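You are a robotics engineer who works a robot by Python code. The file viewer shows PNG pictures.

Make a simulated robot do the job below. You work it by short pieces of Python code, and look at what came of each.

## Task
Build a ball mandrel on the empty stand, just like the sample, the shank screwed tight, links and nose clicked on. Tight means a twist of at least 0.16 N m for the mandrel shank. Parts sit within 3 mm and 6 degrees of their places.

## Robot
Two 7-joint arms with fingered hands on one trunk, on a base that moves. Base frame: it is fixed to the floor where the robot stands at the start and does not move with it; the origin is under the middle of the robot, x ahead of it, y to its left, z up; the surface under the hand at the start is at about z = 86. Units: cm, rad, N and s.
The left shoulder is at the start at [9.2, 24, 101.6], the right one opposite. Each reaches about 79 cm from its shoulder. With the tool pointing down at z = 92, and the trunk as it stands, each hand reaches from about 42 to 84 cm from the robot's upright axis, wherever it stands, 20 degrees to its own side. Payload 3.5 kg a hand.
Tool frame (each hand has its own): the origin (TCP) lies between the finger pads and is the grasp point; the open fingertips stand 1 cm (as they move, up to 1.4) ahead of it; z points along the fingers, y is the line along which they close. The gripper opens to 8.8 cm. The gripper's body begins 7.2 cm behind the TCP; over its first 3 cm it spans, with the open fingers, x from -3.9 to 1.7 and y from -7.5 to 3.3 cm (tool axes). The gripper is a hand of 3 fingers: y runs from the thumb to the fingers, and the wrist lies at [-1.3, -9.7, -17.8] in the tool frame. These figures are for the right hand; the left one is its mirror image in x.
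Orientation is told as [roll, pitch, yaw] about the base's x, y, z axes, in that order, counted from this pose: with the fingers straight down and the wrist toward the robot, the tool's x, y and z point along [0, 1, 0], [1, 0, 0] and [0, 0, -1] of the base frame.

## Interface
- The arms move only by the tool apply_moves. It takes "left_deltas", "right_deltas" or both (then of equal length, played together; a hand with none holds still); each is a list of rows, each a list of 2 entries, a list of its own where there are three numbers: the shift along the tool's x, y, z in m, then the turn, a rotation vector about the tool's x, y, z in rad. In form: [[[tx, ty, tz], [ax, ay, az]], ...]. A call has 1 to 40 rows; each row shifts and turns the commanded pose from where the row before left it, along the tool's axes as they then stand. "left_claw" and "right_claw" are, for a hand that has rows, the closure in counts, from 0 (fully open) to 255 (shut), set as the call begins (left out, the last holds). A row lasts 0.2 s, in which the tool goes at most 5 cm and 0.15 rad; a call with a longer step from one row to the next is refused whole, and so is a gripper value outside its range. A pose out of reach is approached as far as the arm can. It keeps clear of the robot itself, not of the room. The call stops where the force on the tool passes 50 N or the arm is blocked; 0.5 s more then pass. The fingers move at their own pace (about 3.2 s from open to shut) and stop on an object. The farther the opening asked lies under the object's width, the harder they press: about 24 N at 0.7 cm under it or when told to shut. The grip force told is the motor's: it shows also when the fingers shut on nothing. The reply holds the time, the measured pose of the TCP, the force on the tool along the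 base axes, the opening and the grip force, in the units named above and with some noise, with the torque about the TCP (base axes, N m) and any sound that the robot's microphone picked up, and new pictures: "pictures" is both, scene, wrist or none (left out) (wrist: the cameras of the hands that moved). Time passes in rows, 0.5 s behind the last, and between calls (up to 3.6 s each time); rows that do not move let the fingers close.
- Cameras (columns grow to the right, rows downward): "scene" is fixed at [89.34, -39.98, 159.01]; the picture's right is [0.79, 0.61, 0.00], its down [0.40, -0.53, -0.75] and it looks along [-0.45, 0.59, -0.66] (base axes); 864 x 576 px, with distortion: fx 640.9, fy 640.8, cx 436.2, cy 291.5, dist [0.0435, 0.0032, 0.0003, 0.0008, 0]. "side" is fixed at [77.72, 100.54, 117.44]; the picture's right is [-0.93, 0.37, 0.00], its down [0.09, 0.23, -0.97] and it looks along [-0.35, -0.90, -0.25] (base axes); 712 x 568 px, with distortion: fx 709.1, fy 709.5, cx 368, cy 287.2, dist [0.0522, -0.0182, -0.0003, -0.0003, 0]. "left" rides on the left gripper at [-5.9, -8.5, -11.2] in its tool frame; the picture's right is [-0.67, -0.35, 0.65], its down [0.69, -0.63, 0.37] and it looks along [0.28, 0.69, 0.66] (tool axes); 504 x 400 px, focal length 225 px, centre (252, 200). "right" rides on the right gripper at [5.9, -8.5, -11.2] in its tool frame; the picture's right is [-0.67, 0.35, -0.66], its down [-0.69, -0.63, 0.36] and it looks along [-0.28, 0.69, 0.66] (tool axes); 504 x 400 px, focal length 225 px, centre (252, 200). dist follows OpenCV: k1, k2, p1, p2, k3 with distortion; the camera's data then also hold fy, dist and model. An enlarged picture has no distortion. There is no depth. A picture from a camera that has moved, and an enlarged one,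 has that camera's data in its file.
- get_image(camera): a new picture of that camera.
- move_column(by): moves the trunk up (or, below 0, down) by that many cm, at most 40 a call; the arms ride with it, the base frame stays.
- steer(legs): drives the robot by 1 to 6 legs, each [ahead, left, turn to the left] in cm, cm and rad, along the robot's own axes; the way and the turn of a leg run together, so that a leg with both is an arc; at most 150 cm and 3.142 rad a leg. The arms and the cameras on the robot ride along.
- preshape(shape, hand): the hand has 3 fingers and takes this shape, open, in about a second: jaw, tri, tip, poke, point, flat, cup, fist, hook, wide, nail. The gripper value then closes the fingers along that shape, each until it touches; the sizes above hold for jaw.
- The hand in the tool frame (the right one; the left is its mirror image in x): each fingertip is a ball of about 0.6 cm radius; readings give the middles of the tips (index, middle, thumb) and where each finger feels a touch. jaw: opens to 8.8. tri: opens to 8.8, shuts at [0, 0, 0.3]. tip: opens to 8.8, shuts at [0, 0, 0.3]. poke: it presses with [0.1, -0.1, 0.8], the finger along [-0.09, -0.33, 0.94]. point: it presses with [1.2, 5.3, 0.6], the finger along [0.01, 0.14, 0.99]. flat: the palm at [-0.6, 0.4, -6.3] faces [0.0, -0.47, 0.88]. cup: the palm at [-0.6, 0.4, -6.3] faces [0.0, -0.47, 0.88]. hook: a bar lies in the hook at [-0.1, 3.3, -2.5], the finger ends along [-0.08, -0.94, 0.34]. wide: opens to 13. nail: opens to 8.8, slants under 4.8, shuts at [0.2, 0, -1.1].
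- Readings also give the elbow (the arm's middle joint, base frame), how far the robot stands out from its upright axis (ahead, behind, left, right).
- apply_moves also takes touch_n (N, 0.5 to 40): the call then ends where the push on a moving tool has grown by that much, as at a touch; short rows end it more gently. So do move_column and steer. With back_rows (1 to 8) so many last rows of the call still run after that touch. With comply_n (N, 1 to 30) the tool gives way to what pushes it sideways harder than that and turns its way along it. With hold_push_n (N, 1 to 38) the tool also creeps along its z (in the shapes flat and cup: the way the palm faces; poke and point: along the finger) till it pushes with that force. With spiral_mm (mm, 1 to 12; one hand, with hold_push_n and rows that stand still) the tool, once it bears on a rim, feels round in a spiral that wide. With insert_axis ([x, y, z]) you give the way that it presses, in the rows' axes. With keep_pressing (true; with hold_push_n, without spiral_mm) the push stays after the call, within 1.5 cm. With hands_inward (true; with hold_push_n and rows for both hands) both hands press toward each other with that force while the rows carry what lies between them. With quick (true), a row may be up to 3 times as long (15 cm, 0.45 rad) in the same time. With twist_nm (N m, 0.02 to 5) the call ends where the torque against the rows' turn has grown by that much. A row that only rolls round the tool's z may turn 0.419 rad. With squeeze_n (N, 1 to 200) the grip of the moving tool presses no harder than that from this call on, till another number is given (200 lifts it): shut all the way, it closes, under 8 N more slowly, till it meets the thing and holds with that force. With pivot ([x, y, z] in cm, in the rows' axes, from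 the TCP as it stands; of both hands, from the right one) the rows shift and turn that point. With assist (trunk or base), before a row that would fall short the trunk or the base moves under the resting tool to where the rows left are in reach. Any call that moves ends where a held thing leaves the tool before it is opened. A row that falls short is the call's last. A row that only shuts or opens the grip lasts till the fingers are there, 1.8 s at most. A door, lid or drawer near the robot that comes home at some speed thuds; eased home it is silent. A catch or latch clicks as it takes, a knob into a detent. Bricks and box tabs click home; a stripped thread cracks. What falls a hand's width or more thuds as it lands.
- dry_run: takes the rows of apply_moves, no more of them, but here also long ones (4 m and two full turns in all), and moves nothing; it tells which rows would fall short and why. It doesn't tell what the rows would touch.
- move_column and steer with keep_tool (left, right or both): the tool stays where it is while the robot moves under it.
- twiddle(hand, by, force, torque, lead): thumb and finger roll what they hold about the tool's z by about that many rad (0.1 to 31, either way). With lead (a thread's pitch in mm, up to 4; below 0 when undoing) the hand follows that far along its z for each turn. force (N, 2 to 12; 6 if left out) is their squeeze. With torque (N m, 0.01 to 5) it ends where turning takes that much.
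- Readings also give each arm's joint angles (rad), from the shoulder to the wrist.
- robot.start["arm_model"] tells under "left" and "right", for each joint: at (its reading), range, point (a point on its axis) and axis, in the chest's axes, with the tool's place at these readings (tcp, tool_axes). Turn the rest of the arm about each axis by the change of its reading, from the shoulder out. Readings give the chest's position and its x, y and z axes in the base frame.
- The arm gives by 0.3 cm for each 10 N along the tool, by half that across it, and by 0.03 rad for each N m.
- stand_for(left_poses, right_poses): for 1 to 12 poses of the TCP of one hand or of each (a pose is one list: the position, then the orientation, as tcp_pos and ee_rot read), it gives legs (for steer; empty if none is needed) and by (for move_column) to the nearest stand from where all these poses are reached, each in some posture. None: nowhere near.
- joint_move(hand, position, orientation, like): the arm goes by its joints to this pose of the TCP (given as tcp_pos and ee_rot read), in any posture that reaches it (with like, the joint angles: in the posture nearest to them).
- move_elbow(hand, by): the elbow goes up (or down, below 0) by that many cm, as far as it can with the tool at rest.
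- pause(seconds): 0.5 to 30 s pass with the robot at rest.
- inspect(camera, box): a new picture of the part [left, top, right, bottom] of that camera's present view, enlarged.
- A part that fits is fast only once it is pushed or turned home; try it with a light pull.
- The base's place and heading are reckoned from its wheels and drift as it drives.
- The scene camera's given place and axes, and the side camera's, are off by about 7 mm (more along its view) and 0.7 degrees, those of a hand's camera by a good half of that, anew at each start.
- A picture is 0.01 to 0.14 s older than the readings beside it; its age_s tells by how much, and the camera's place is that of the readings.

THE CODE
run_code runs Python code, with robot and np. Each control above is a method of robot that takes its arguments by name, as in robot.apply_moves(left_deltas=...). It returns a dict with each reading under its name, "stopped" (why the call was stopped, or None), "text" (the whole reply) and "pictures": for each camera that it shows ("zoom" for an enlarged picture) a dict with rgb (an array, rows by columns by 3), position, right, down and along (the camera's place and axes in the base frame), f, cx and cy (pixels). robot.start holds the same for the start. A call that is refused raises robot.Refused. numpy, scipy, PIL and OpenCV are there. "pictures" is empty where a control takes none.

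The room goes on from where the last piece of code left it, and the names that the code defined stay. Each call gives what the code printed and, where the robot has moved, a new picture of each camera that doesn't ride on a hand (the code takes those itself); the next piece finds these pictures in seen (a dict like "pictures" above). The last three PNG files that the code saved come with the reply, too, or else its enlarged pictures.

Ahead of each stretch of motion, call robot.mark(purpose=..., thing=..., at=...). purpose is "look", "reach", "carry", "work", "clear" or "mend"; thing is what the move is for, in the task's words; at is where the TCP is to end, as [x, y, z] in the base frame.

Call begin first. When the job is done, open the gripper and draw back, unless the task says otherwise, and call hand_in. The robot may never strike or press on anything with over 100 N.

Request:
begin()

```text
The code runs in /workdir/runs/start0.
clock: 0.0
left_tcp_pos: [34.03, 46.36, 115.67]
left_ee_rot: [0.0, -0.001, 0.0]
left_contact_force: [0.2, 0.5, 0.6]
left_ft_torque: [0.0, -0.01, 0.01]
left_grip_width: 8.76
left_finger_force: 0.0
left_shape: jaw
left_fingertips: [[-0.49, 4.86, 0.26], [0.9, 5.0, 0.31], [0.07, -5.06, 0.12]]
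left_joint angles: [-0.55, 1.714, 1.902, 1.728, 2.798, -2.508, 1.311]
left_elbow: [9.84, 53.29, 109.67]
right_tcp_pos: [34.0, 3.66, 119.87]
right_ee_rot: [0.0, 0.002, -0.001]
right_contact_force: [-0.3, 0.3, -0.8]
right_ft_torque: [0.02, -0.01, 0.0]
right_grip_width: 8.76
right_finger_force: 0.1
right_shape: jaw
right_fingertips: [[0.5, 4.89, 0.24], [-0.87, 5.05, 0.32], [0.03, -4.97, 0.11]]
right_joint angles: [2.946, 0.784, -1.363, 1.672, -1.868, 2.162, -2.339]
right_elbow: [25.13, -25.44, 131.14]
trunk travel left (down, up): [-11.0, 34.5]
robot x, y, heading: [0.0, 0.42, 0.0]
stands out: [40.5, 24.0, 59.6, 31.1]
chest position: [6.52, 0.15, 101.99]
chest axes: [[0.9509, -0.0005, -0.3095], [0.0, 1.0, -0.0017], [0.3095, 0.0016, 0.9509]]
at 0 s; pictures: scene, side
```

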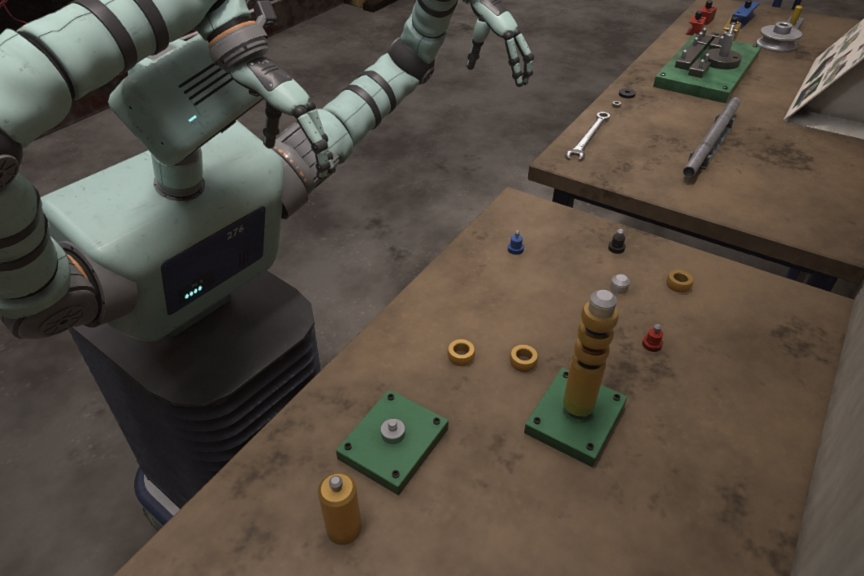

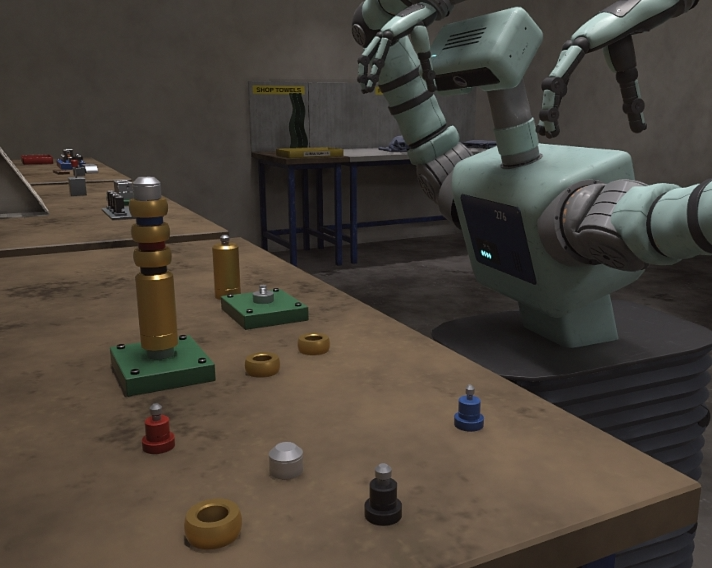

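```python
from PIL import Image
import json
print(robot.start.keys())
for k,v in robot.start['pictures'].items():
    print(k,{a:b for a,b in v.items() if a!='rgb'})
print(robot.start['arm_model'])
def zoom(cam,box,name=None):
    r=robot.inspect(camera=cam,box=box)
    p=r['pictures']['zoom']
    if name: Image.fromarray(p['rgb']).save(name)
    return p
z1=zoom('side',[100,165,220,285],'a.png')
z2=zoom('side',[100,270,230,400],'b.png')
z3=zoom('scene',[520,275,680,435],'c.png')
print({a:b for a,b in z1.items() if a!='rgb'},z1['rgb'].shape)
```

```text
dict_keys(['stopped', 'text', 'clock', 'left_tcp_pos', 'left_ee_rot', 'left_contact_force', 'left_ft_torque', 'left_grip_width', 'left_finger_force', 'left_shape', 'left_fingertips', 'left_joint angles', 'left_elbow', 'right_tcp_pos', 'right_ee_rot', 'right_contact_force', 'right_ft_torque', 'right_grip_width', 'right_finger_force', 'right_shape', 'right_fingertips', 'right_joint angles', 'right_elbow', 'trunk travel left (down, up)', 'robot x, y, heading', 'stands out', 'chest position', 'chest axes', 'pictures', 'arm_model'])
scene {'position': array([ 89.34, -39.98, 159.01]), 'right': array([0.7944, 0.6074, 0.    ]), 'down': array([ 0.4034, -0.5277, -0.7476]), 'along': array([-0.454 ,  0.5939, -0.6642]), 'f': 640.9, 'cx': 436.2, 'cy': 291.5, 'fy': 640.8, 'dist': array([0.0435, 0.0032, 0.0003, 0.0008, 0.    ]), 'model': 'radial', 'age_s': 0.088}
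right {'position': array([ 25.59,   9.68, 131.27]), 'right': array([ 0.3502, -0.669 ,  0.6556]), 'down': array([-0.6304, -0.686 , -0.3633]), 'along': array([ 0.6927, -0.286 , -0.662 ]), 'f': 225.2, 'cx': 252.0, 'cy': 200.0, 'age_s': 0.083}
left {'position': array([ 25.45,  40.56, 126.75]), 'right': array([-0.3503, -0.6695, -0.655 ]), 'down': array([-0.6284,  0.6865, -0.3657]), 'along': array([ 0.6945,  0.2837, -0.6612]), 'f': 225.2, 'cx': 252.0, 'cy': 200.0, 'age_s': 0.114}
side {'position': array([ 77.72, 100.54, 117.44]), 'right': array([-0.9306,  0.366 ,  0.    ]), 'down': array([ 0.0915,  0.2327, -0.9682]), 'along': array([-0.3543, -0.9011, -0.2501]), 'f': 709.1, 'cx': 368.0, 'cy': 287.2, 'fy': 709.5, 'dist': array([ 0.0522, -0.0182, -0.0003, -0.0003,  0.    ]), 'model': 'radial', 'age_s': 0.113}
{'left': {'at': [-0.54908, 1.71356, 1.90293, 1.72735, 2.79689, -2.50786, 1.31127], 'range': [[-1.15192, 2.96706], [-0.40143, 2.56563], [-2.56563, 2.56563], [0.03491, 2.51327], [-2.86234, 2.86234], [-2.86234, 2.86234], [-3.00197, 3.00197]], 'point': [[3.67, 17.13, 0.08], [2.63, 23.78, 0.37], [1.88, 32.66, 1.86], [0.73, 52.95, 8.15], [2.57, 52.97, 17.56], [6.79, 47.19, 35.64], [11.3, 47.21, 32.5]], 'axis': [[0.0014, -0.9549, -0.2971], [0.8544, 0.1555, -0.4958], [0.0827, -0.9827, -0.1656], [0.975, 0.1142, -0.1908], [-0.2168, 0.2971, -0.9299], [-0.8886, -0.2218, -0.4016], [-0.8207, -0.0021, 0.5714]], 'slides': [False, False, False, False, False, False, False], 'tcp': [21.54, 45.97, 21.76], 'tool_axes': [[-0.0007, 1.0, 0.0026], [0.9503, -0.0001, 0.3115], [0.3115, 0.0027, -0.9502]]}, 'right': {'at': [2.94577, 0.78313, -1.36345, 1.67237, -1.86768, 2.16246, -2.33892], 'range': [[-1.15192, 2.96706], [-0.40143, 2.56563], [-2.56563, 2.56563], [0.03491, 2.51327], [-2.86234, 2.86234], [-2.86234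, 2.86234], [-3.00197, 3.00197]], 'point': [[3.69, -17.48, 0.02], [4.07, -23.06, 3.78], [5.6, -24.76, 12.52], [8.85, -25.93, 33.52], [8.1, -17.17, 37.37], [5.55, 1.98, 39.51], [10.06, 1.99, 36.36]], 'axis': [[-0.0003, -0.9558, 0.2939], [0.9814, -0.0567, -0.1832], [0.1696, -0.1885, 0.9673], [-0.9788, -0.1464, 0.1431], [-0.1313, 0.9852, 0.1102], [0.0522, 0.6037, -0.7955], [0.8196, 0.0027, -0.5729]], 'slides': [False, False, False, False, False, False, False], 'tcp': [20.27, 3.31, 25.6], 'tool_axes': [[-0.0016, 1.0, 0.0025], [0.9508, 0.0007, 0.3098], [0.3098, 0.0028, -0.9508]]}}
{'position': array([ 77.72, 100.54, 117.44]), 'right': array([-0.9306,  0.366 ,  0.    ]), 'down': array([ 0.0915,  0.2327, -0.9682]), 'along': array([-0.3543, -0.9011, -0.2501]), 'f': 3386.8, 'cx': 1343.3, 'cy': 581.0, 'age_s': 0.113} (571, 712, 3)
at 0 s; pictures: a.png, b.png, c.png
```

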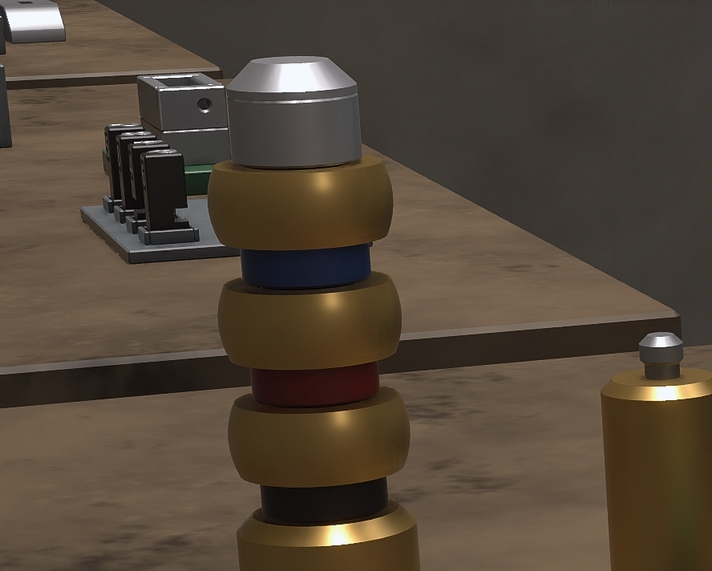

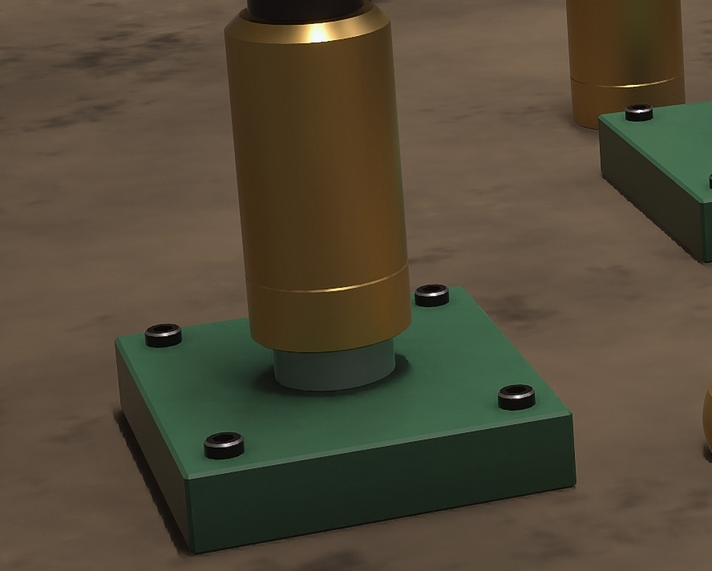

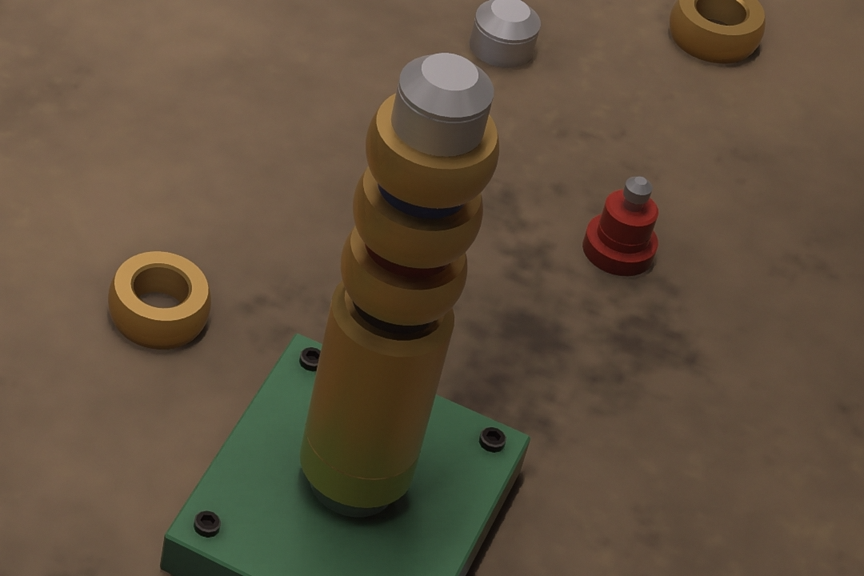

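```python
z4=zoom('side',[200,225,320,335],'a.png')
z5=zoom('scene',[310,385,460,550],'b.png')
z6=zoom('side',[130,390,320,555],'c.png')
```

```text
at 0 s; pictures: a.png, b.png, c.png
```

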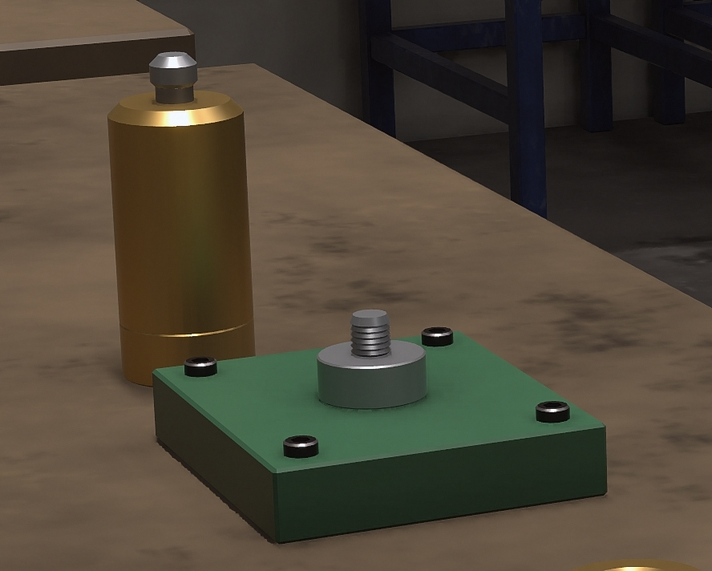

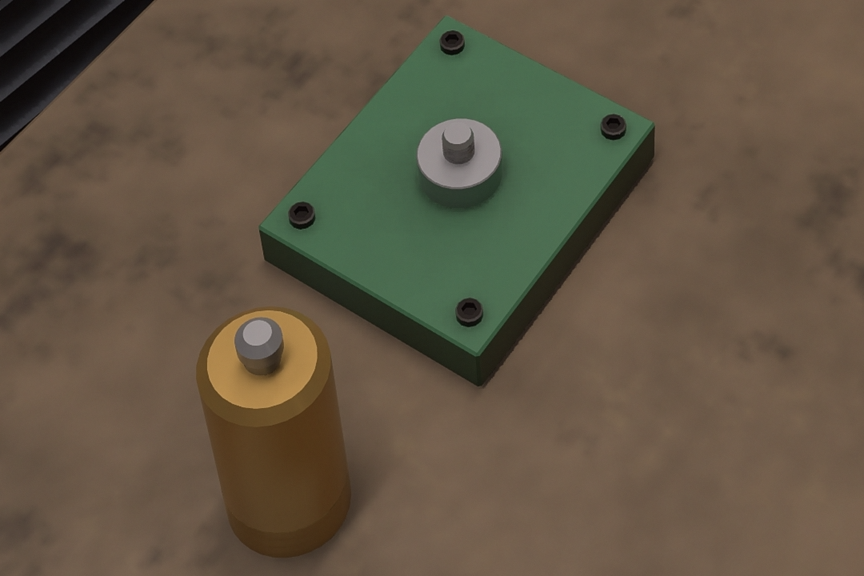

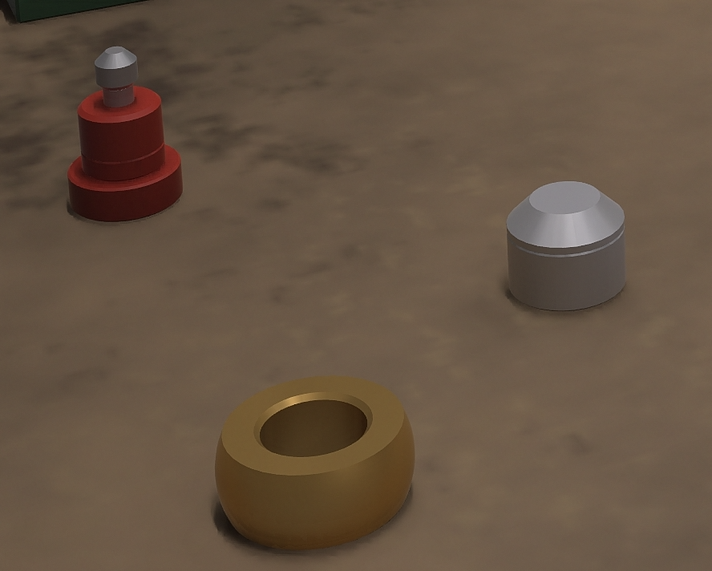

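```python
z7=zoom('side',[345,375,505,530],'a.png')
z8=zoom('scene',[495,215,705,360],'b.png')
im=np.hstack([robot.start['pictures']['left']['rgb'],robot.start['pictures']['right']['rgb']])
Image.fromarray(im).resize((1512,600)).save('c.png')
```

```text
at 0 s; pictures: a.png, b.png, c.png
```

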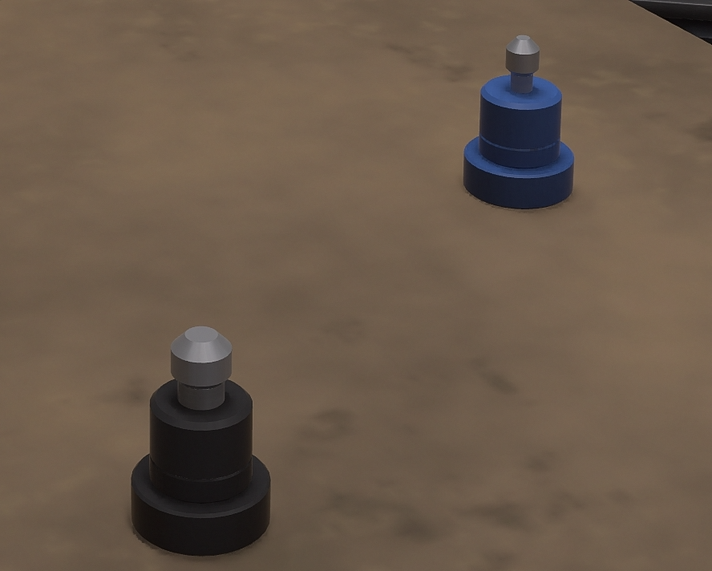

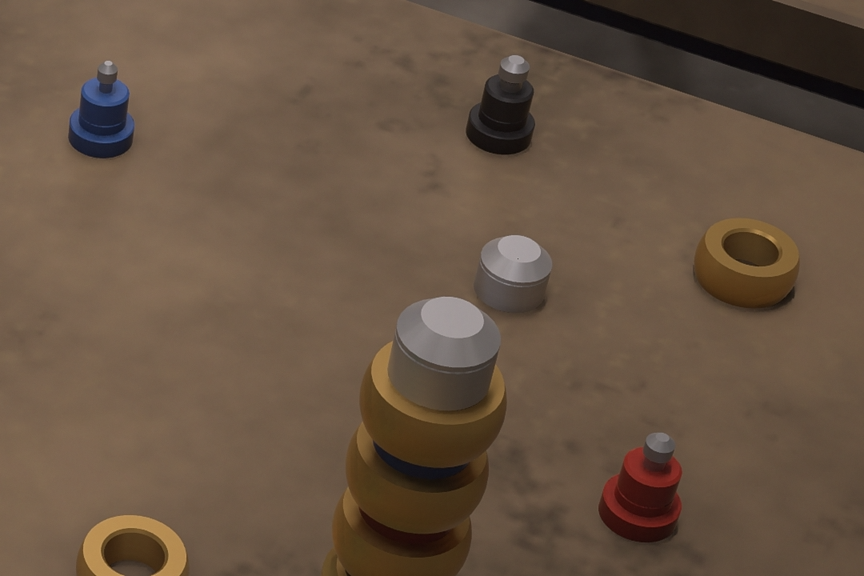

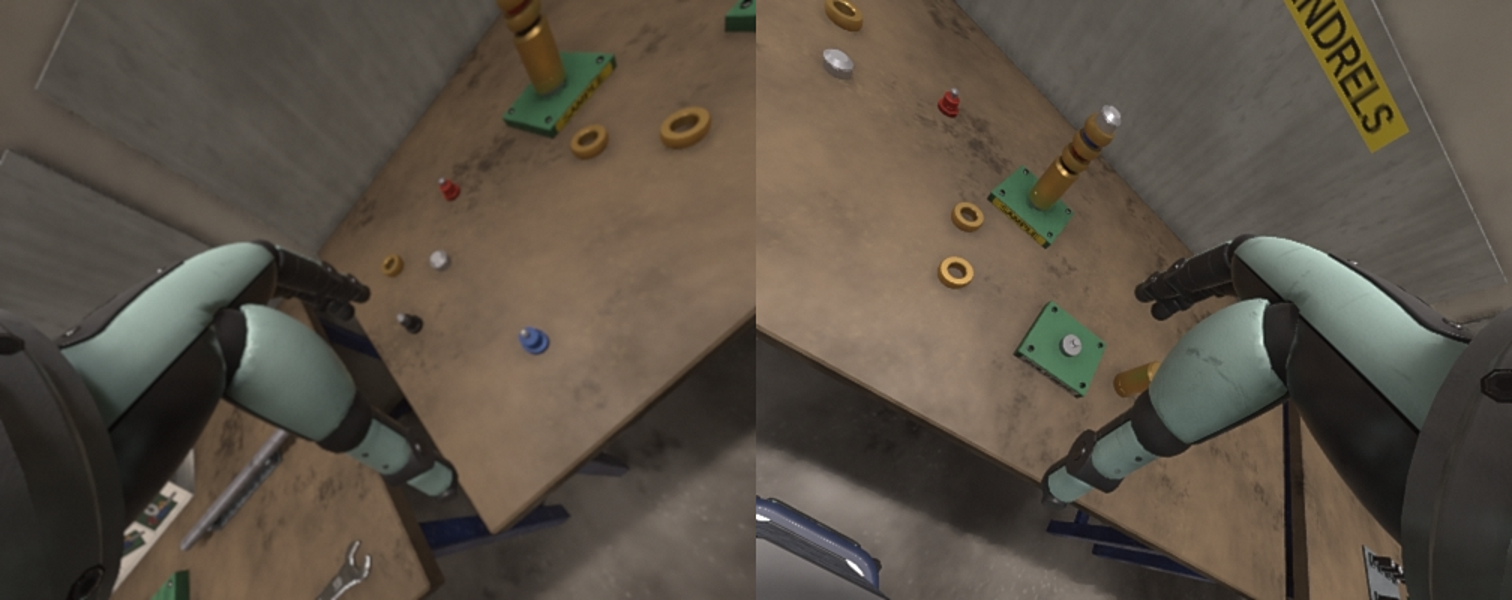

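```python
import cv2
from scipy.spatial.transform import Rotation as Rot
from scipy.optimize import least_squares
np.set_printoptions(precision=3,suppress=True,linewidth=150)
def ray(p,u,v):
    d=p['right']*(u-p['cx'])/p['f']+p['down']*(v-p['cy'])/p.get('fy',p['f'])+p['along']
    return np.array(p['position'],float),d/np.linalg.norm(d)
def tri(*rs):
    A=np.zeros((3,3));b=np.zeros(3)
    for o,d in rs:
        M=np.eye(3)-np.outer(d,d);A+=M;b+=M@o
    x=np.linalg.solve(A,b)
    return x,[round(float(np.linalg.norm(np.cross(x-o,d))),2) for o,d in rs]
def proj(p,X):
    X=np.asarray(X,float)-p['position']
    z=X@p['along']
    x=X@p['right']/z;y=X@p['down']/z
    if 'dist' in p:
        k1,k2,p1,p2,k3=p['dist'];r2=x*x+y*y;s=1+k1*r2+k2*r2*r2
        x,y=x*s+2*p1*x*y+p2*(r2+2*x*x),y*s+p1*(r2+2*y*y)+2*p2*x*y
    return np.stack([p['cx']+p['f']*x,p['cy']+p.get('fy',p['f'])*y],-1)
print('stud top',tri(ray(z4,370,314),ray(z5,457,132)))
print('shank top',tri(ray(z4,173,54),ray(z5,257,332)))
print('sample top',tri(ray(z1,290,60),ray(z3,449,76)))
print('red',tri(ray(z6,115,50),ray(z8,660,439)))
print('nose',tri(ray(z6,564,197),ray(z8,519,248)))
print('ball3',tri(ray(z6,313,425),ray(z8,751,247)))
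print('blue',tri(ray(z7,523,38),ray(z8,108,64)))
print('black',tri(ray(z7,201,334),ray(z8,516,61)))
for a,b in [((200,363),(469,310)),((437,332),(301,212)),((552,406),(452,40)),((300,441),(613,125))]:
    print('screw',tri(ray(z4,*a),ray(z5,*b)))
S=robot.start['pictures']
print('ball1',tri(ray(S['side'],313,338),ray(S['scene'],461,348)))
print('ball2',tri(ray(S['side'],262,358),ray(S['scene'],524,354)))
```

```text
stud top (array([54.022, -2.91 , 90.744]), [0.27, 0.27])
shank top (array([ 57.104, -15.712,  96.549]), [0.32, 0.32])
sample top (array([ 71.299,  15.624, 109.281]), [0.04, 0.04])
red (array([73.634, 35.773, 90.165]), [0.06, 0.06])
nose (array([63.745, 45.108, 88.4  ]), [0.07, 0.07])
ball3 (array([71.329, 52.101, 87.715]), [0.18, 0.18])
blue (array([44.232, 43.107, 90.483]), [0.06, 0.06])
black (array([58.585, 54.797, 90.405]), [0.12, 0.12])
screw (array([58.253, -7.355, 88.547]), [0.29, 0.29])
screw (array([50.745, -8.035, 88.662]), [0.3, 0.3])
screw (array([49.846,  1.512, 88.652]), [0.23, 0.23])
screw (array([57.343,  2.179, 88.56 ]), [0.21, 0.21])
ball1 (array([51.835, 15.553, 87.827]), [0.26, 0.26])
ball2 (array([59.907, 20.472, 87.725]), [0.13, 0.13])
at 0 s; pictures: none, as the robot has not moved
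```

```python
P0={'stud':[54.02,-2.91,90],'shank':[57.1,-15.7,92],'red':[73.63,35.77,88.3],'nose':[63.75,45.1,87.5],'ball3':[71.33,52.1,87],'blue':[44.23,43.1,88.4],'black':[58.6,54.8,88.4],'ball1':[51.8,15.55,87.2],'ball2':[59.9,20.47,87.2],'samp_hi':[71.3,15.6,104],'samp_lo':[71.3,15.6,93]}
SZ={'scene':(864,576),'side':(712,568),'left':(504,400),'right':(504,400)}
def zat(cam,X,mag=6,name=None,base=None):
    if base is None:
        base=S[cam] if cam in('scene','side') else robot.get_image(camera=cam)['pictures'][cam]
    u,v=proj(base,X);W,H=SZ[cam];w,h=W/mag,H/mag
    l=float(np.clip(u-w/2,0,W-w));t=float(np.clip(v-h/2,0,H-h))
    return zoom(cam,[int(round(l)),int(round(t)),int(round(l+w)),int(round(t+h))],name)
Z={}
for k,X in P0.items():
    for c in('scene','side'):
        Z[k,c]=zat(c,X)
def crop(p,X,w=150,h=150,s=1):
    u,v=proj(p,X);l=int(u-w);t=int(v-h)
    im=Image.fromarray(p['rgb']).crop((l,t,l+2*w,t+2*h))
    if s!=1: im=im.resize((2*w*s,2*h*s),Image.BICUBIC)
    q=dict(p);q['rgb']=np.array(im);q['f']=p['f']*s;q['cx']=(p['cx']-l)*s;q['cy']=(p['cy']-t)*s
    return q
def tile(rows,name):
    Image.fromarray(np.vstack([np.hstack([q['rgb'] if isinstance(q,dict) else q for q in r]) for r in rows])).save(name)
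tile([[crop(Z[k,c],P0[k],200,180) for k in('ball1','ball2','ball3')] for c in('scene','side')],'a.png')
tile([[crop(Z[k,c],P0[k],150,220) for k in('black','red','blue','nose')] for c in('scene','side')],'b.png')
print([(k,Z[k]['f'],Z[k]['cx'],Z[k]['cy'],Z[k]['rgb'].shape) for k in Z])
```

```text
[(('stud', 'scene'), 3850.8, 684.9, -529.7, (576, 864, 3)), (('stud', 'side'), 4259.1, 976.1, 271.6, (571, 712, 3)), (('shank', 'scene'), 3866.0, 1003.5, -985.6, (576, 864, 3)), (('shank', 'side'), 4267.2, 1198.4, 439.6, (571, 712, 3)), (('red', 'scene'), 3859.4, -869.5, 33.0, (576, 864, 3)), (('red', 'side'), 4291.7, 1626.7, -531.1, (571, 712, 3)), (('nose', 'scene'), 3849.7, -665.4, 350.9, (576, 864, 3)), (('nose', 'side'), 4291.7, 856.1, -731.6, (571, 712, 3)), (('ball3', 'scene'), 3859.4, -1017.4, 357.1, (576, 864, 3)), (('ball3', 'side'), 4273.8, 1297.5, -1108.8, (571, 712, 3)), (('blue', 'scene'), 3849.7, -52.0, 590.9, (576, 864, 3)), (('blue', 'side'), 4253.2, -251.2, -415.8, (571, 712, 3)), (('black', 'scene'), 3856.2, -655.1, 603.2, (576, 864, 3)), (('black', 'side'), 4253.2, 275.1, -924.9, (571, 712, 3)), (('ball1', 'scene'), 3848.6, 277.3, -74.8, (576, 864, 3)), (('ball1', 'side'), 4267.2, 674.4, -41.0, (571, 712, 3)), (('ball2', 'scene'), 3846.5, -93.4, -104.5, (576, 864, 3)), (('ball2', 'side'), 4267.2, 986.2, -160.8, (571, 712, 3)), (('samp_hi', 'scene'), 3849.7, -528.8, 63.1, (576, 864, 3)), (('samp_hi', 'side'), 4278.3, 1662.8, 667.6, (571, 712, 3)), (('samp_lo', 'scene'), 3853.0, -445.7, -290.0, (576, 864, 3)), (('samp_lo', 'side'), 4300.7, 1625.2, 117.4, (571, 712, 3))]
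at 0 s; pictures: a.png, b.png
```

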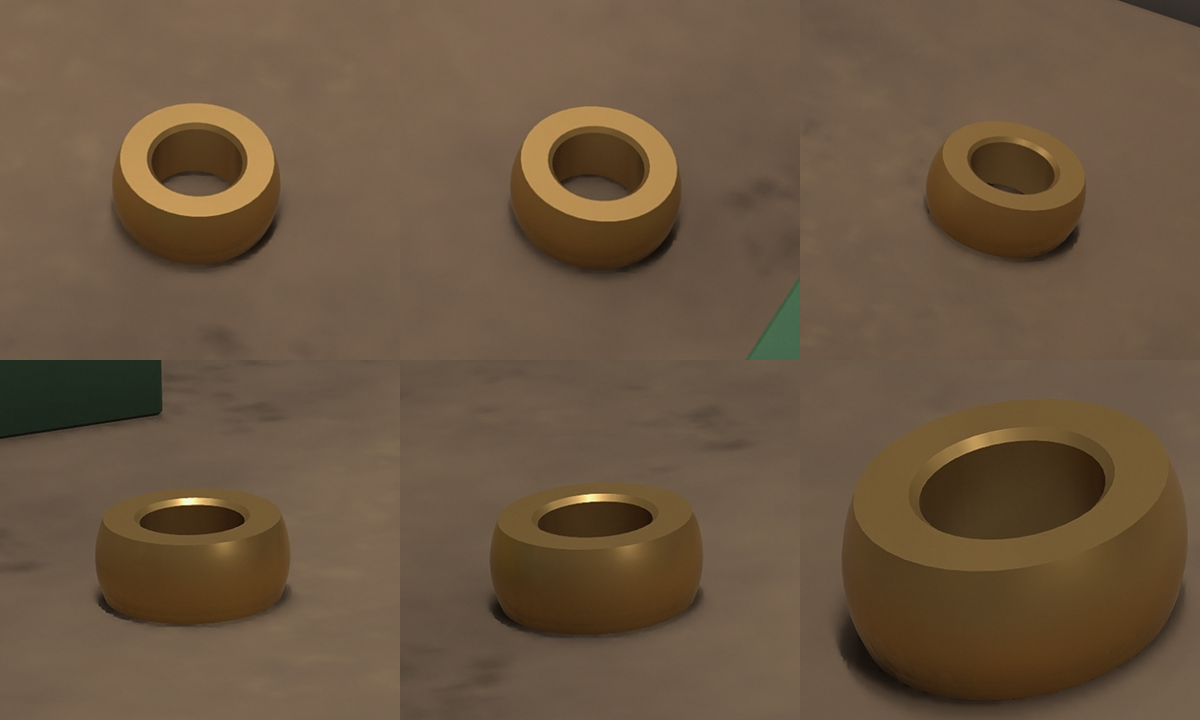

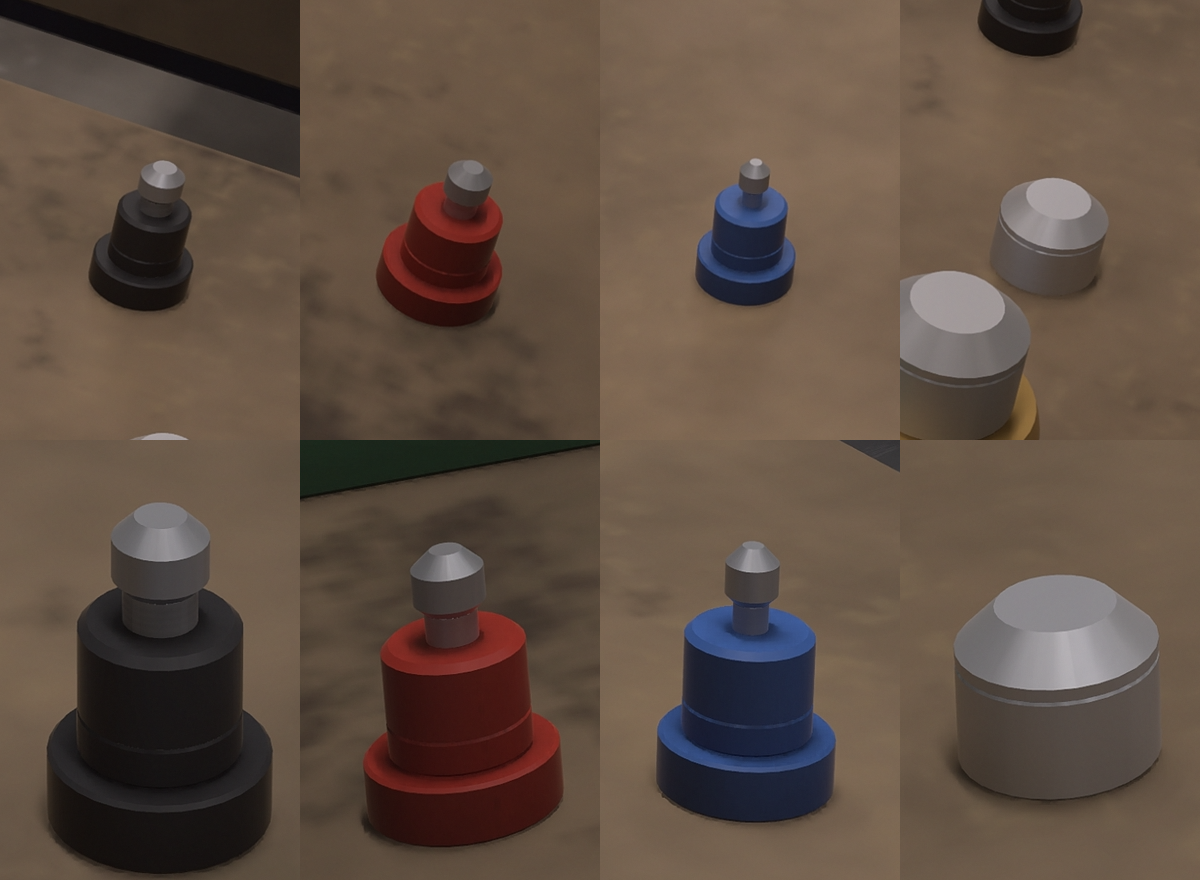

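```python
for c in('left','right'):
    b=robot.get_image(camera=c)['pictures'][c]
    print(c,b['position'],b['along'])
    for k,X in P0.items():
        u,v=proj(b,X)
        if 0<u<504 and 0<v<400:
            Z[k,c]=zat(c,X,base=b); print(k,c,round(u),round(v),Z[k,c]['position'],Z[k,c]['along'],Z[k,c]['rgb'].shape)
ks=[k for k in Z if k[1]=='left'];kr=[k for k in Z if k[1]=='right']
def grid(ims,n,name):
    ims=[q['rgb'] if isinstance(q,dict) else q for q in ims]
    h=max(i.shape[0] for i in ims);w=max(i.shape[1] for i in ims)
    rows=-(-len(ims)//n);o=np.zeros((rows*h,n*w,3),np.uint8)
    for i,q in enumerate(ims):o[i//n*h:i//n*h+q.shape[0],i%n*w:i%n*w+q.shape[1]]=q
    Image.fromarray(o).save(name)
grid([Z[k] for k in ks],3,'a.png');grid([Z[k] for k in kr],3,'b.png')
```

```text
left [ 25.45  40.56 126.75] [ 0.695  0.284 -0.661]
red left 297 124 [ 25.45  40.56 126.75] [ 0.695  0.284 -0.661] (400, 504, 3)
nose left 291 172 [ 25.45  40.56 126.75] [ 0.695  0.284 -0.661] (400, 504, 3)
ball3 left 260 177 [ 25.45  40.56 126.75] [ 0.695  0.284 -0.661] (400, 504, 3)
blue left 349 223 [ 25.45  40.56 126.75] [ 0.695  0.284 -0.661] (400, 504, 3)
black left 269 213 [ 25.45  40.56 126.75] [ 0.695  0.284 -0.661] (400, 504, 3)
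ball1 left 453 84 [ 25.45  40.56 126.75] [ 0.695  0.284 -0.661] (400, 504, 3)
ball2 left 390 94 [ 25.45  40.56 126.75] [ 0.695  0.284 -0.661] (400, 504, 3)
samp_lo left 361 39 [ 25.45  40.56 126.75] [ 0.695  0.284 -0.661] (400, 504, 3)
right [ 25.59   9.68 131.27] [ 0.693 -0.286 -0.662]
stud right 213 225 [ 25.59   9.68 131.27] [ 0.693 -0.286 -0.662] (400, 504, 3)
shank right 261 248 [ 25.59   9.68 131.27] [ 0.693 -0.286 -0.662] (400, 504, 3)
red right 132 65 [ 25.59   9.68 131.27] [ 0.693 -0.286 -0.662] (400, 504, 3)
nose right 58 39 [ 25.59   9.68 131.27] [ 0.693 -0.286 -0.662] (400, 504, 3)
ball3 right 61 7 [ 25.59   9.68 131.27] [ 0.693 -0.286 -0.662] (400, 504, 3)
ball1 right 135 178 [ 25.59   9.68 131.27] [ 0.693 -0.286 -0.662] (400, 504, 3)
ball2 right 143 141 [ 25.59   9.68 131.27] [ 0.693 -0.286 -0.662] (400, 504, 3)
samp_hi right 225 92 [ 25.59   9.68 131.27] [ 0.693 -0.286 -0.662] (400, 504, 3)
samp_lo right 199 123 [ 25.59   9.68 131.27] [ 0.693 -0.286 -0.662] (400, 504, 3)
at 0 s; pictures: a.png, b.png
```

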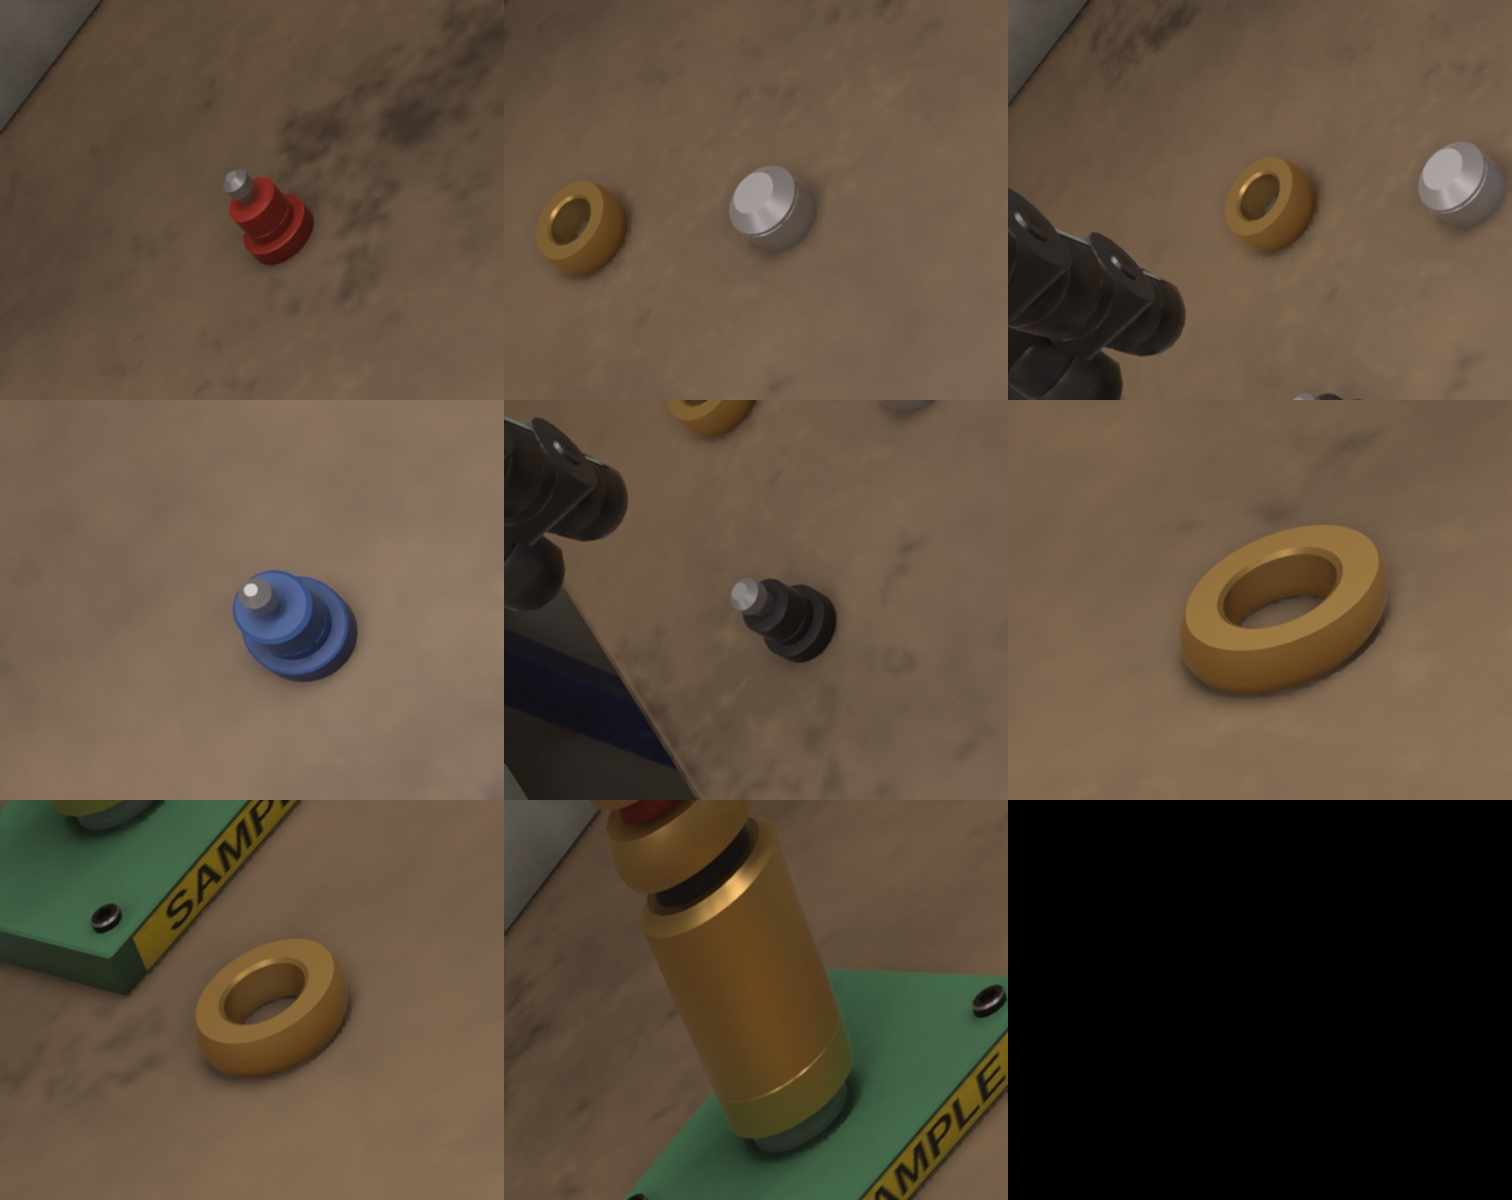

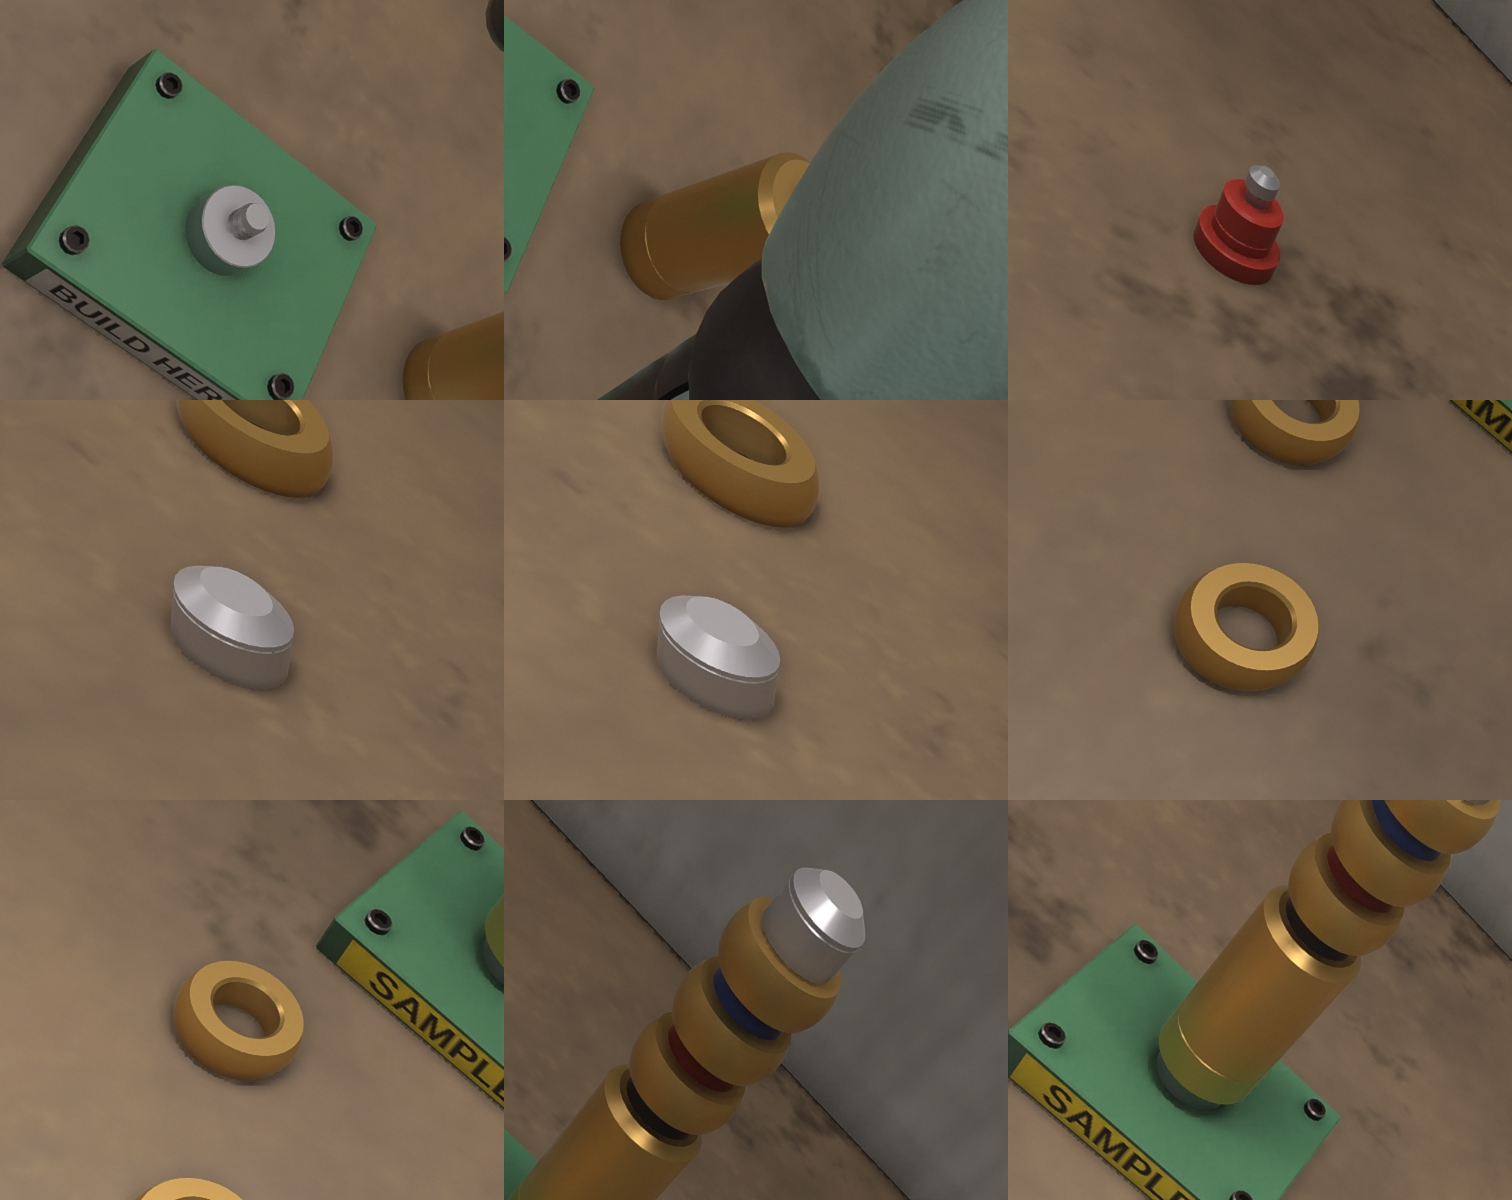

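```python
R0=np.array([[0,1,0],[1,0,0],[0,0,-1]],float).T
def Rof(rpy): return Rot.from_euler('xyz',rpy).as_matrix()@R0
def rpyof(R): return Rot.from_matrix(R@R0.T).as_euler('xyz')
def pose(r,h): return np.array(r[h+'_tcp_pos'],float),Rof(r[h+'_ee_rot'])
def tips(r,h):
    p,R=pose(r,h);return p+np.array(r[h+'_fingertips'])@R.T
st=robot.start
def draw_sph(q,X,r=0.6,col=(255,255,0)):
    im=q['rgb'].copy()
    for x in np.atleast_2d(X):
        d=x-q['position'];d/=np.linalg.norm(d);a=np.cross(d,[0.1,0.2,1]);a/=np.linalg.norm(a);b=np.cross(d,a)
        t=np.linspace(0,2*np.pi,40)
        for u,v in proj(q,x+r*(np.outer(np.cos(t),a)+np.outer(np.sin(t),b))):
            if 0<=u<im.shape[1] and 0<=v<im.shape[0]: im[int(v),int(u)]=col
    return im
def gam(a,g=0.6): return (255*(a/255.)**g).astype(np.uint8)
F={};ims=[]
for h in('left','right'):
    T=tips(st,h)
    for c in('scene','side',h):
        for n,X in(('fi',T[:2].mean(0)),('th',T[2])):
            p=zat(c,X);F[h,c,n]=q=crop(p,X,150,150);ims.append(gam(draw_sph(q,T)))
grid(ims[:6],3,'a.png');grid(ims[6:],3,'b.png')
```

```text
at 0 s; pictures: a.png, b.png
```

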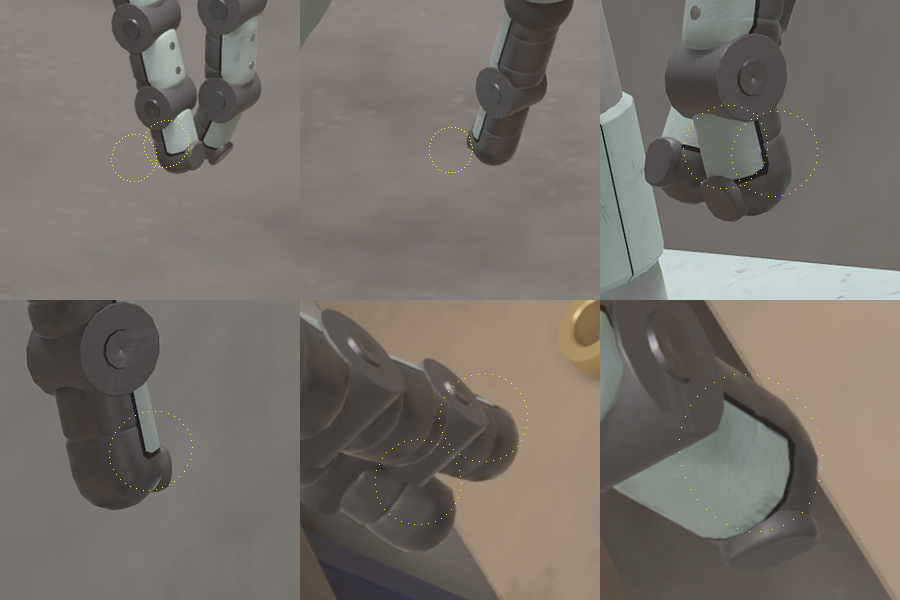

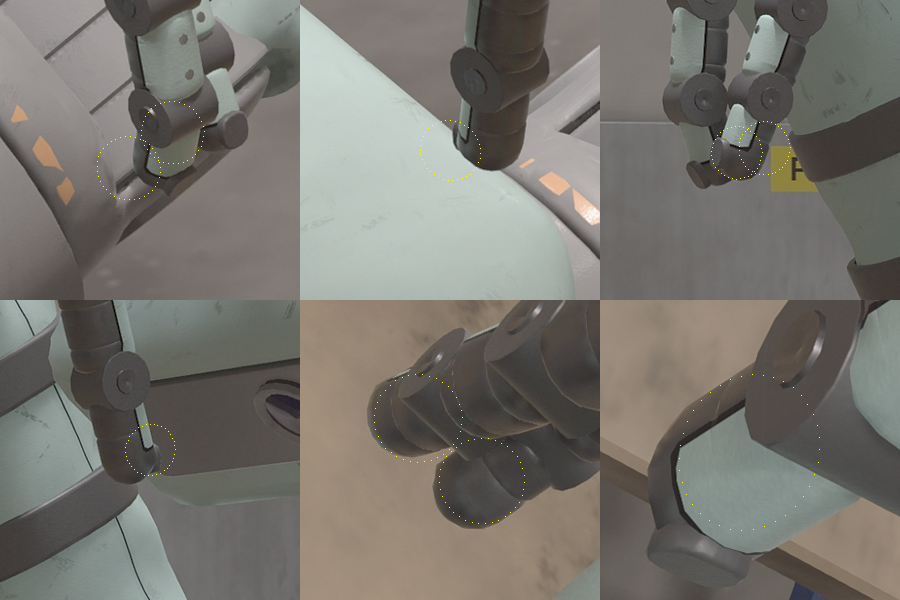

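```python
OBS=[]   # (point, cam, pic, u, v, sigma_px)
def ob(n,c,p,u,v,s=1.2): OBS.append((n,c,{k:p[k] for k in p if k!='rgb'},u,v,s))
for n,u,v in[('red',235,180),('nose',249,191),('ball3',251,196),('blue',251,190),('black',238,193),('ball1',273,188),('ball2',264,191)]: ob(n,'left',Z[n,'left'],u,v)
for n,u,v in[('stud',254,215),('red',257,174),('nose',237,191),('ball3',240,32),('ball1',247,216),('ball2',247,208)]: ob(n,'right',Z[n,'right'],u,v)
ob('samp','right',Z['samp_hi','right'],337,94)
for n,u,v in[('s4',169,84),('s1',352,227),('s3',75,238),('s2',283,385)]: ob(n,'right',Z['stud','right'],u,v)
for n,a,b in [('s1',(200,363),(469,310)),('s2',(437,332),(301,212)),('s3',(552,406),(452,40)),('s4',(300,441),(613,125)),('stud',(370,314),(457,132)),('shank',(173,54),(257,332))]:
    ob(n,'side',z4,*a);ob(n,'scene',z5,*b)
ob('samp','side',z1,290,60);ob('samp','scene',z3,449,76)
for n,a,b in[('ball1',(197,159),(191,156)),('ball2',(198,162),(195,155)),('ball3',(214,165),(212,123))]:
    ob(n,'scene',crop(Z[n,'scene'],P0[n],200,180),*a);ob(n,'side',crop(Z[n,'side'],P0[n],200,180),*b)
for n,a,b in[('black',(165,166),(160,76)),('red',(171,166),(146,109)),('blue',(156,162),(153,105)),('nose',(158,198),(154,163))]:
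    ob(n,'scene',crop(Z[n,'scene'],P0[n],150,220),*a);ob(n,'side',crop(Z[n,'side'],P0[n],150,220),*b)
KN={}
for h in('left','right'):
    for i,x in enumerate(tips(st,h)): KN[h+str(i)]=x
def obtip(h,c,n,pred,act,s=4):
    q=F[h,c,n];i=int(np.argmin(np.linalg.norm(proj(q,tips(st,h))-pred,axis=1)));ob(h+str(i),c,q,*act,s)
obtip('left','scene','fi',(134,157),(175,150));obtip('left','scene','th',(150,150),(193,143),3)
obtip('left','side','fi',(175,153),(148,173),5);obtip('left','side','th',(150,150),(116,167),5)
obtip('left','left','fi',(184,117),(177,138),5);obtip('left','left','fi',(118,182),(114,208),5)
obtip('right','scene','th',(150,150),(189,140));obtip('right','side','th',(150,150),(129,159));obtip('right','side','fi',(163,147),(141,159))
obtip('right','right','fi',(117,118),(112,114),5);obtip('right','right','fi',(182,181),(176,186),5)
CAMS=['scene','side','left','right'];CAL={c:np.zeros(6) for c in CAMS}
def fix(p,c,x=None):
    x=CAL[c] if x is None else x
    M=np.stack([p['right'],p['down'],p['along']],1)
    U,_,Vt=np.linalg.svd(M);M=U@Vt
    q=dict(p);q['position']=p['position']+M@x[:3];M=M@Rot.from_rotvec(x[3:6]).as_matrix()
    q['right'],q['down'],q['along']=M.T;return q
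PT={}
def BA(show=True,extra=None):
    names=sorted({o[0] for o in OBS if o[0] not in KN})
    for n in names:
        if n not in PT: PT[n]=tri(*[ray(o[2],o[3],o[4]) for o in OBS if o[0]==n])[0]
    def res(x):
        cal={c:x[6*i:6*i+6] for i,c in enumerate(CAMS)};P={n:x[24+3*i:27+3*i] for i,n in enumerate(names)};P.update(KN)
        r=[(proj(fix(p,c,cal[c]),P[n])-[u,v])/s for n,c,p,u,v,s in OBS]
        for c in CAMS:
            k=1 if c in('scene','side') else .6
            r.append(cal[c]/(k*np.array([.5,.5,.9,.009,.009,.009])))
        for g in(['ball1','ball2','ball3'],['red','blue','black'],['s1','s2','s3','s4']):
            z=np.array([P[n][2] for n in g]);r.append((z-z.mean())/0.02)
        if extra: r.append(extra(P))
        return np.concatenate(r)
    x0=np.concatenate([CAL[c] for c in CAMS]+[PT[n] for n in names])
    s=least_squares(res,x0,loss='soft_l1',f_scale=2,x_scale='jac');sd=np.sqrt(np.diag(np.linalg.inv(s.jac.T@s.jac)))
    for i,c in enumerate(CAMS): CAL[c]=s.x[6*i:6*i+6]; show and print(c,CAL[c])
    for i,n in enumerate(names): PT[n]=s.x[24+3*i:27+3*i]; show and print(n,PT[n],sd[24+3*i:27+3*i])
    rr=s.fun[:2*len(OBS)].reshape(-1,2)
    print('rms',np.sqrt((rr**2).mean()),[(o[0],o[1],np.round(r*o[5],1)) for o,r in zip(OBS,rr) if np.abs(r).max()>1.5])
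BA()
```

```text
scene [ 0.231 -0.689 -0.393 -0.009 -0.009 -0.01 ]
side [ 0.033 -0.47  -0.146 -0.003  0.005  0.002]
left [ 0.109 -0.34  -0.387 -0.002 -0.001  0.001]
right [ 0.006  0.119  0.299  0.006  0.007 -0.001]
ball1 [51.351 15.034 87.766] [0.069 0.057 0.083]
ball2 [59.457 19.995 87.775] [0.079 0.061 0.084]
ball3 [70.858 51.633 87.768] [0.105 0.093 0.085]
black [57.93  54.221 90.326] [0.083 0.083 0.077]
blue [43.5   42.511 90.33 ] [0.058 0.056 0.075]
nose [63.247 44.57  88.381] [0.088 0.078 0.082]
red [73.223 35.47  90.319] [0.103 0.083 0.08 ]
s1 [57.88  -7.73  88.497] [0.095 0.093 0.091]
s2 [50.311 -8.485 88.512] [0.088 0.091 0.09 ]
s3 [49.367  1.07  88.512] [0.077 0.072 0.089]
s4 [56.929  1.814 88.504] [0.086 0.077 0.089]
samp [ 70.879  15.419 109.522] [0.099 0.075 0.062]
shank [ 56.696 -16.054  96.483] [0.1   0.102 0.089]
stud [53.596 -3.274 90.656] [0.085 0.081 0.088]
rms 0.5614941741400559 [('red', 'left', array([-1.4, -1.9])), ('nose', 'left', array([1.4, 2.2]))]
at 0 s; pictures: none, as the robot has not moved
```

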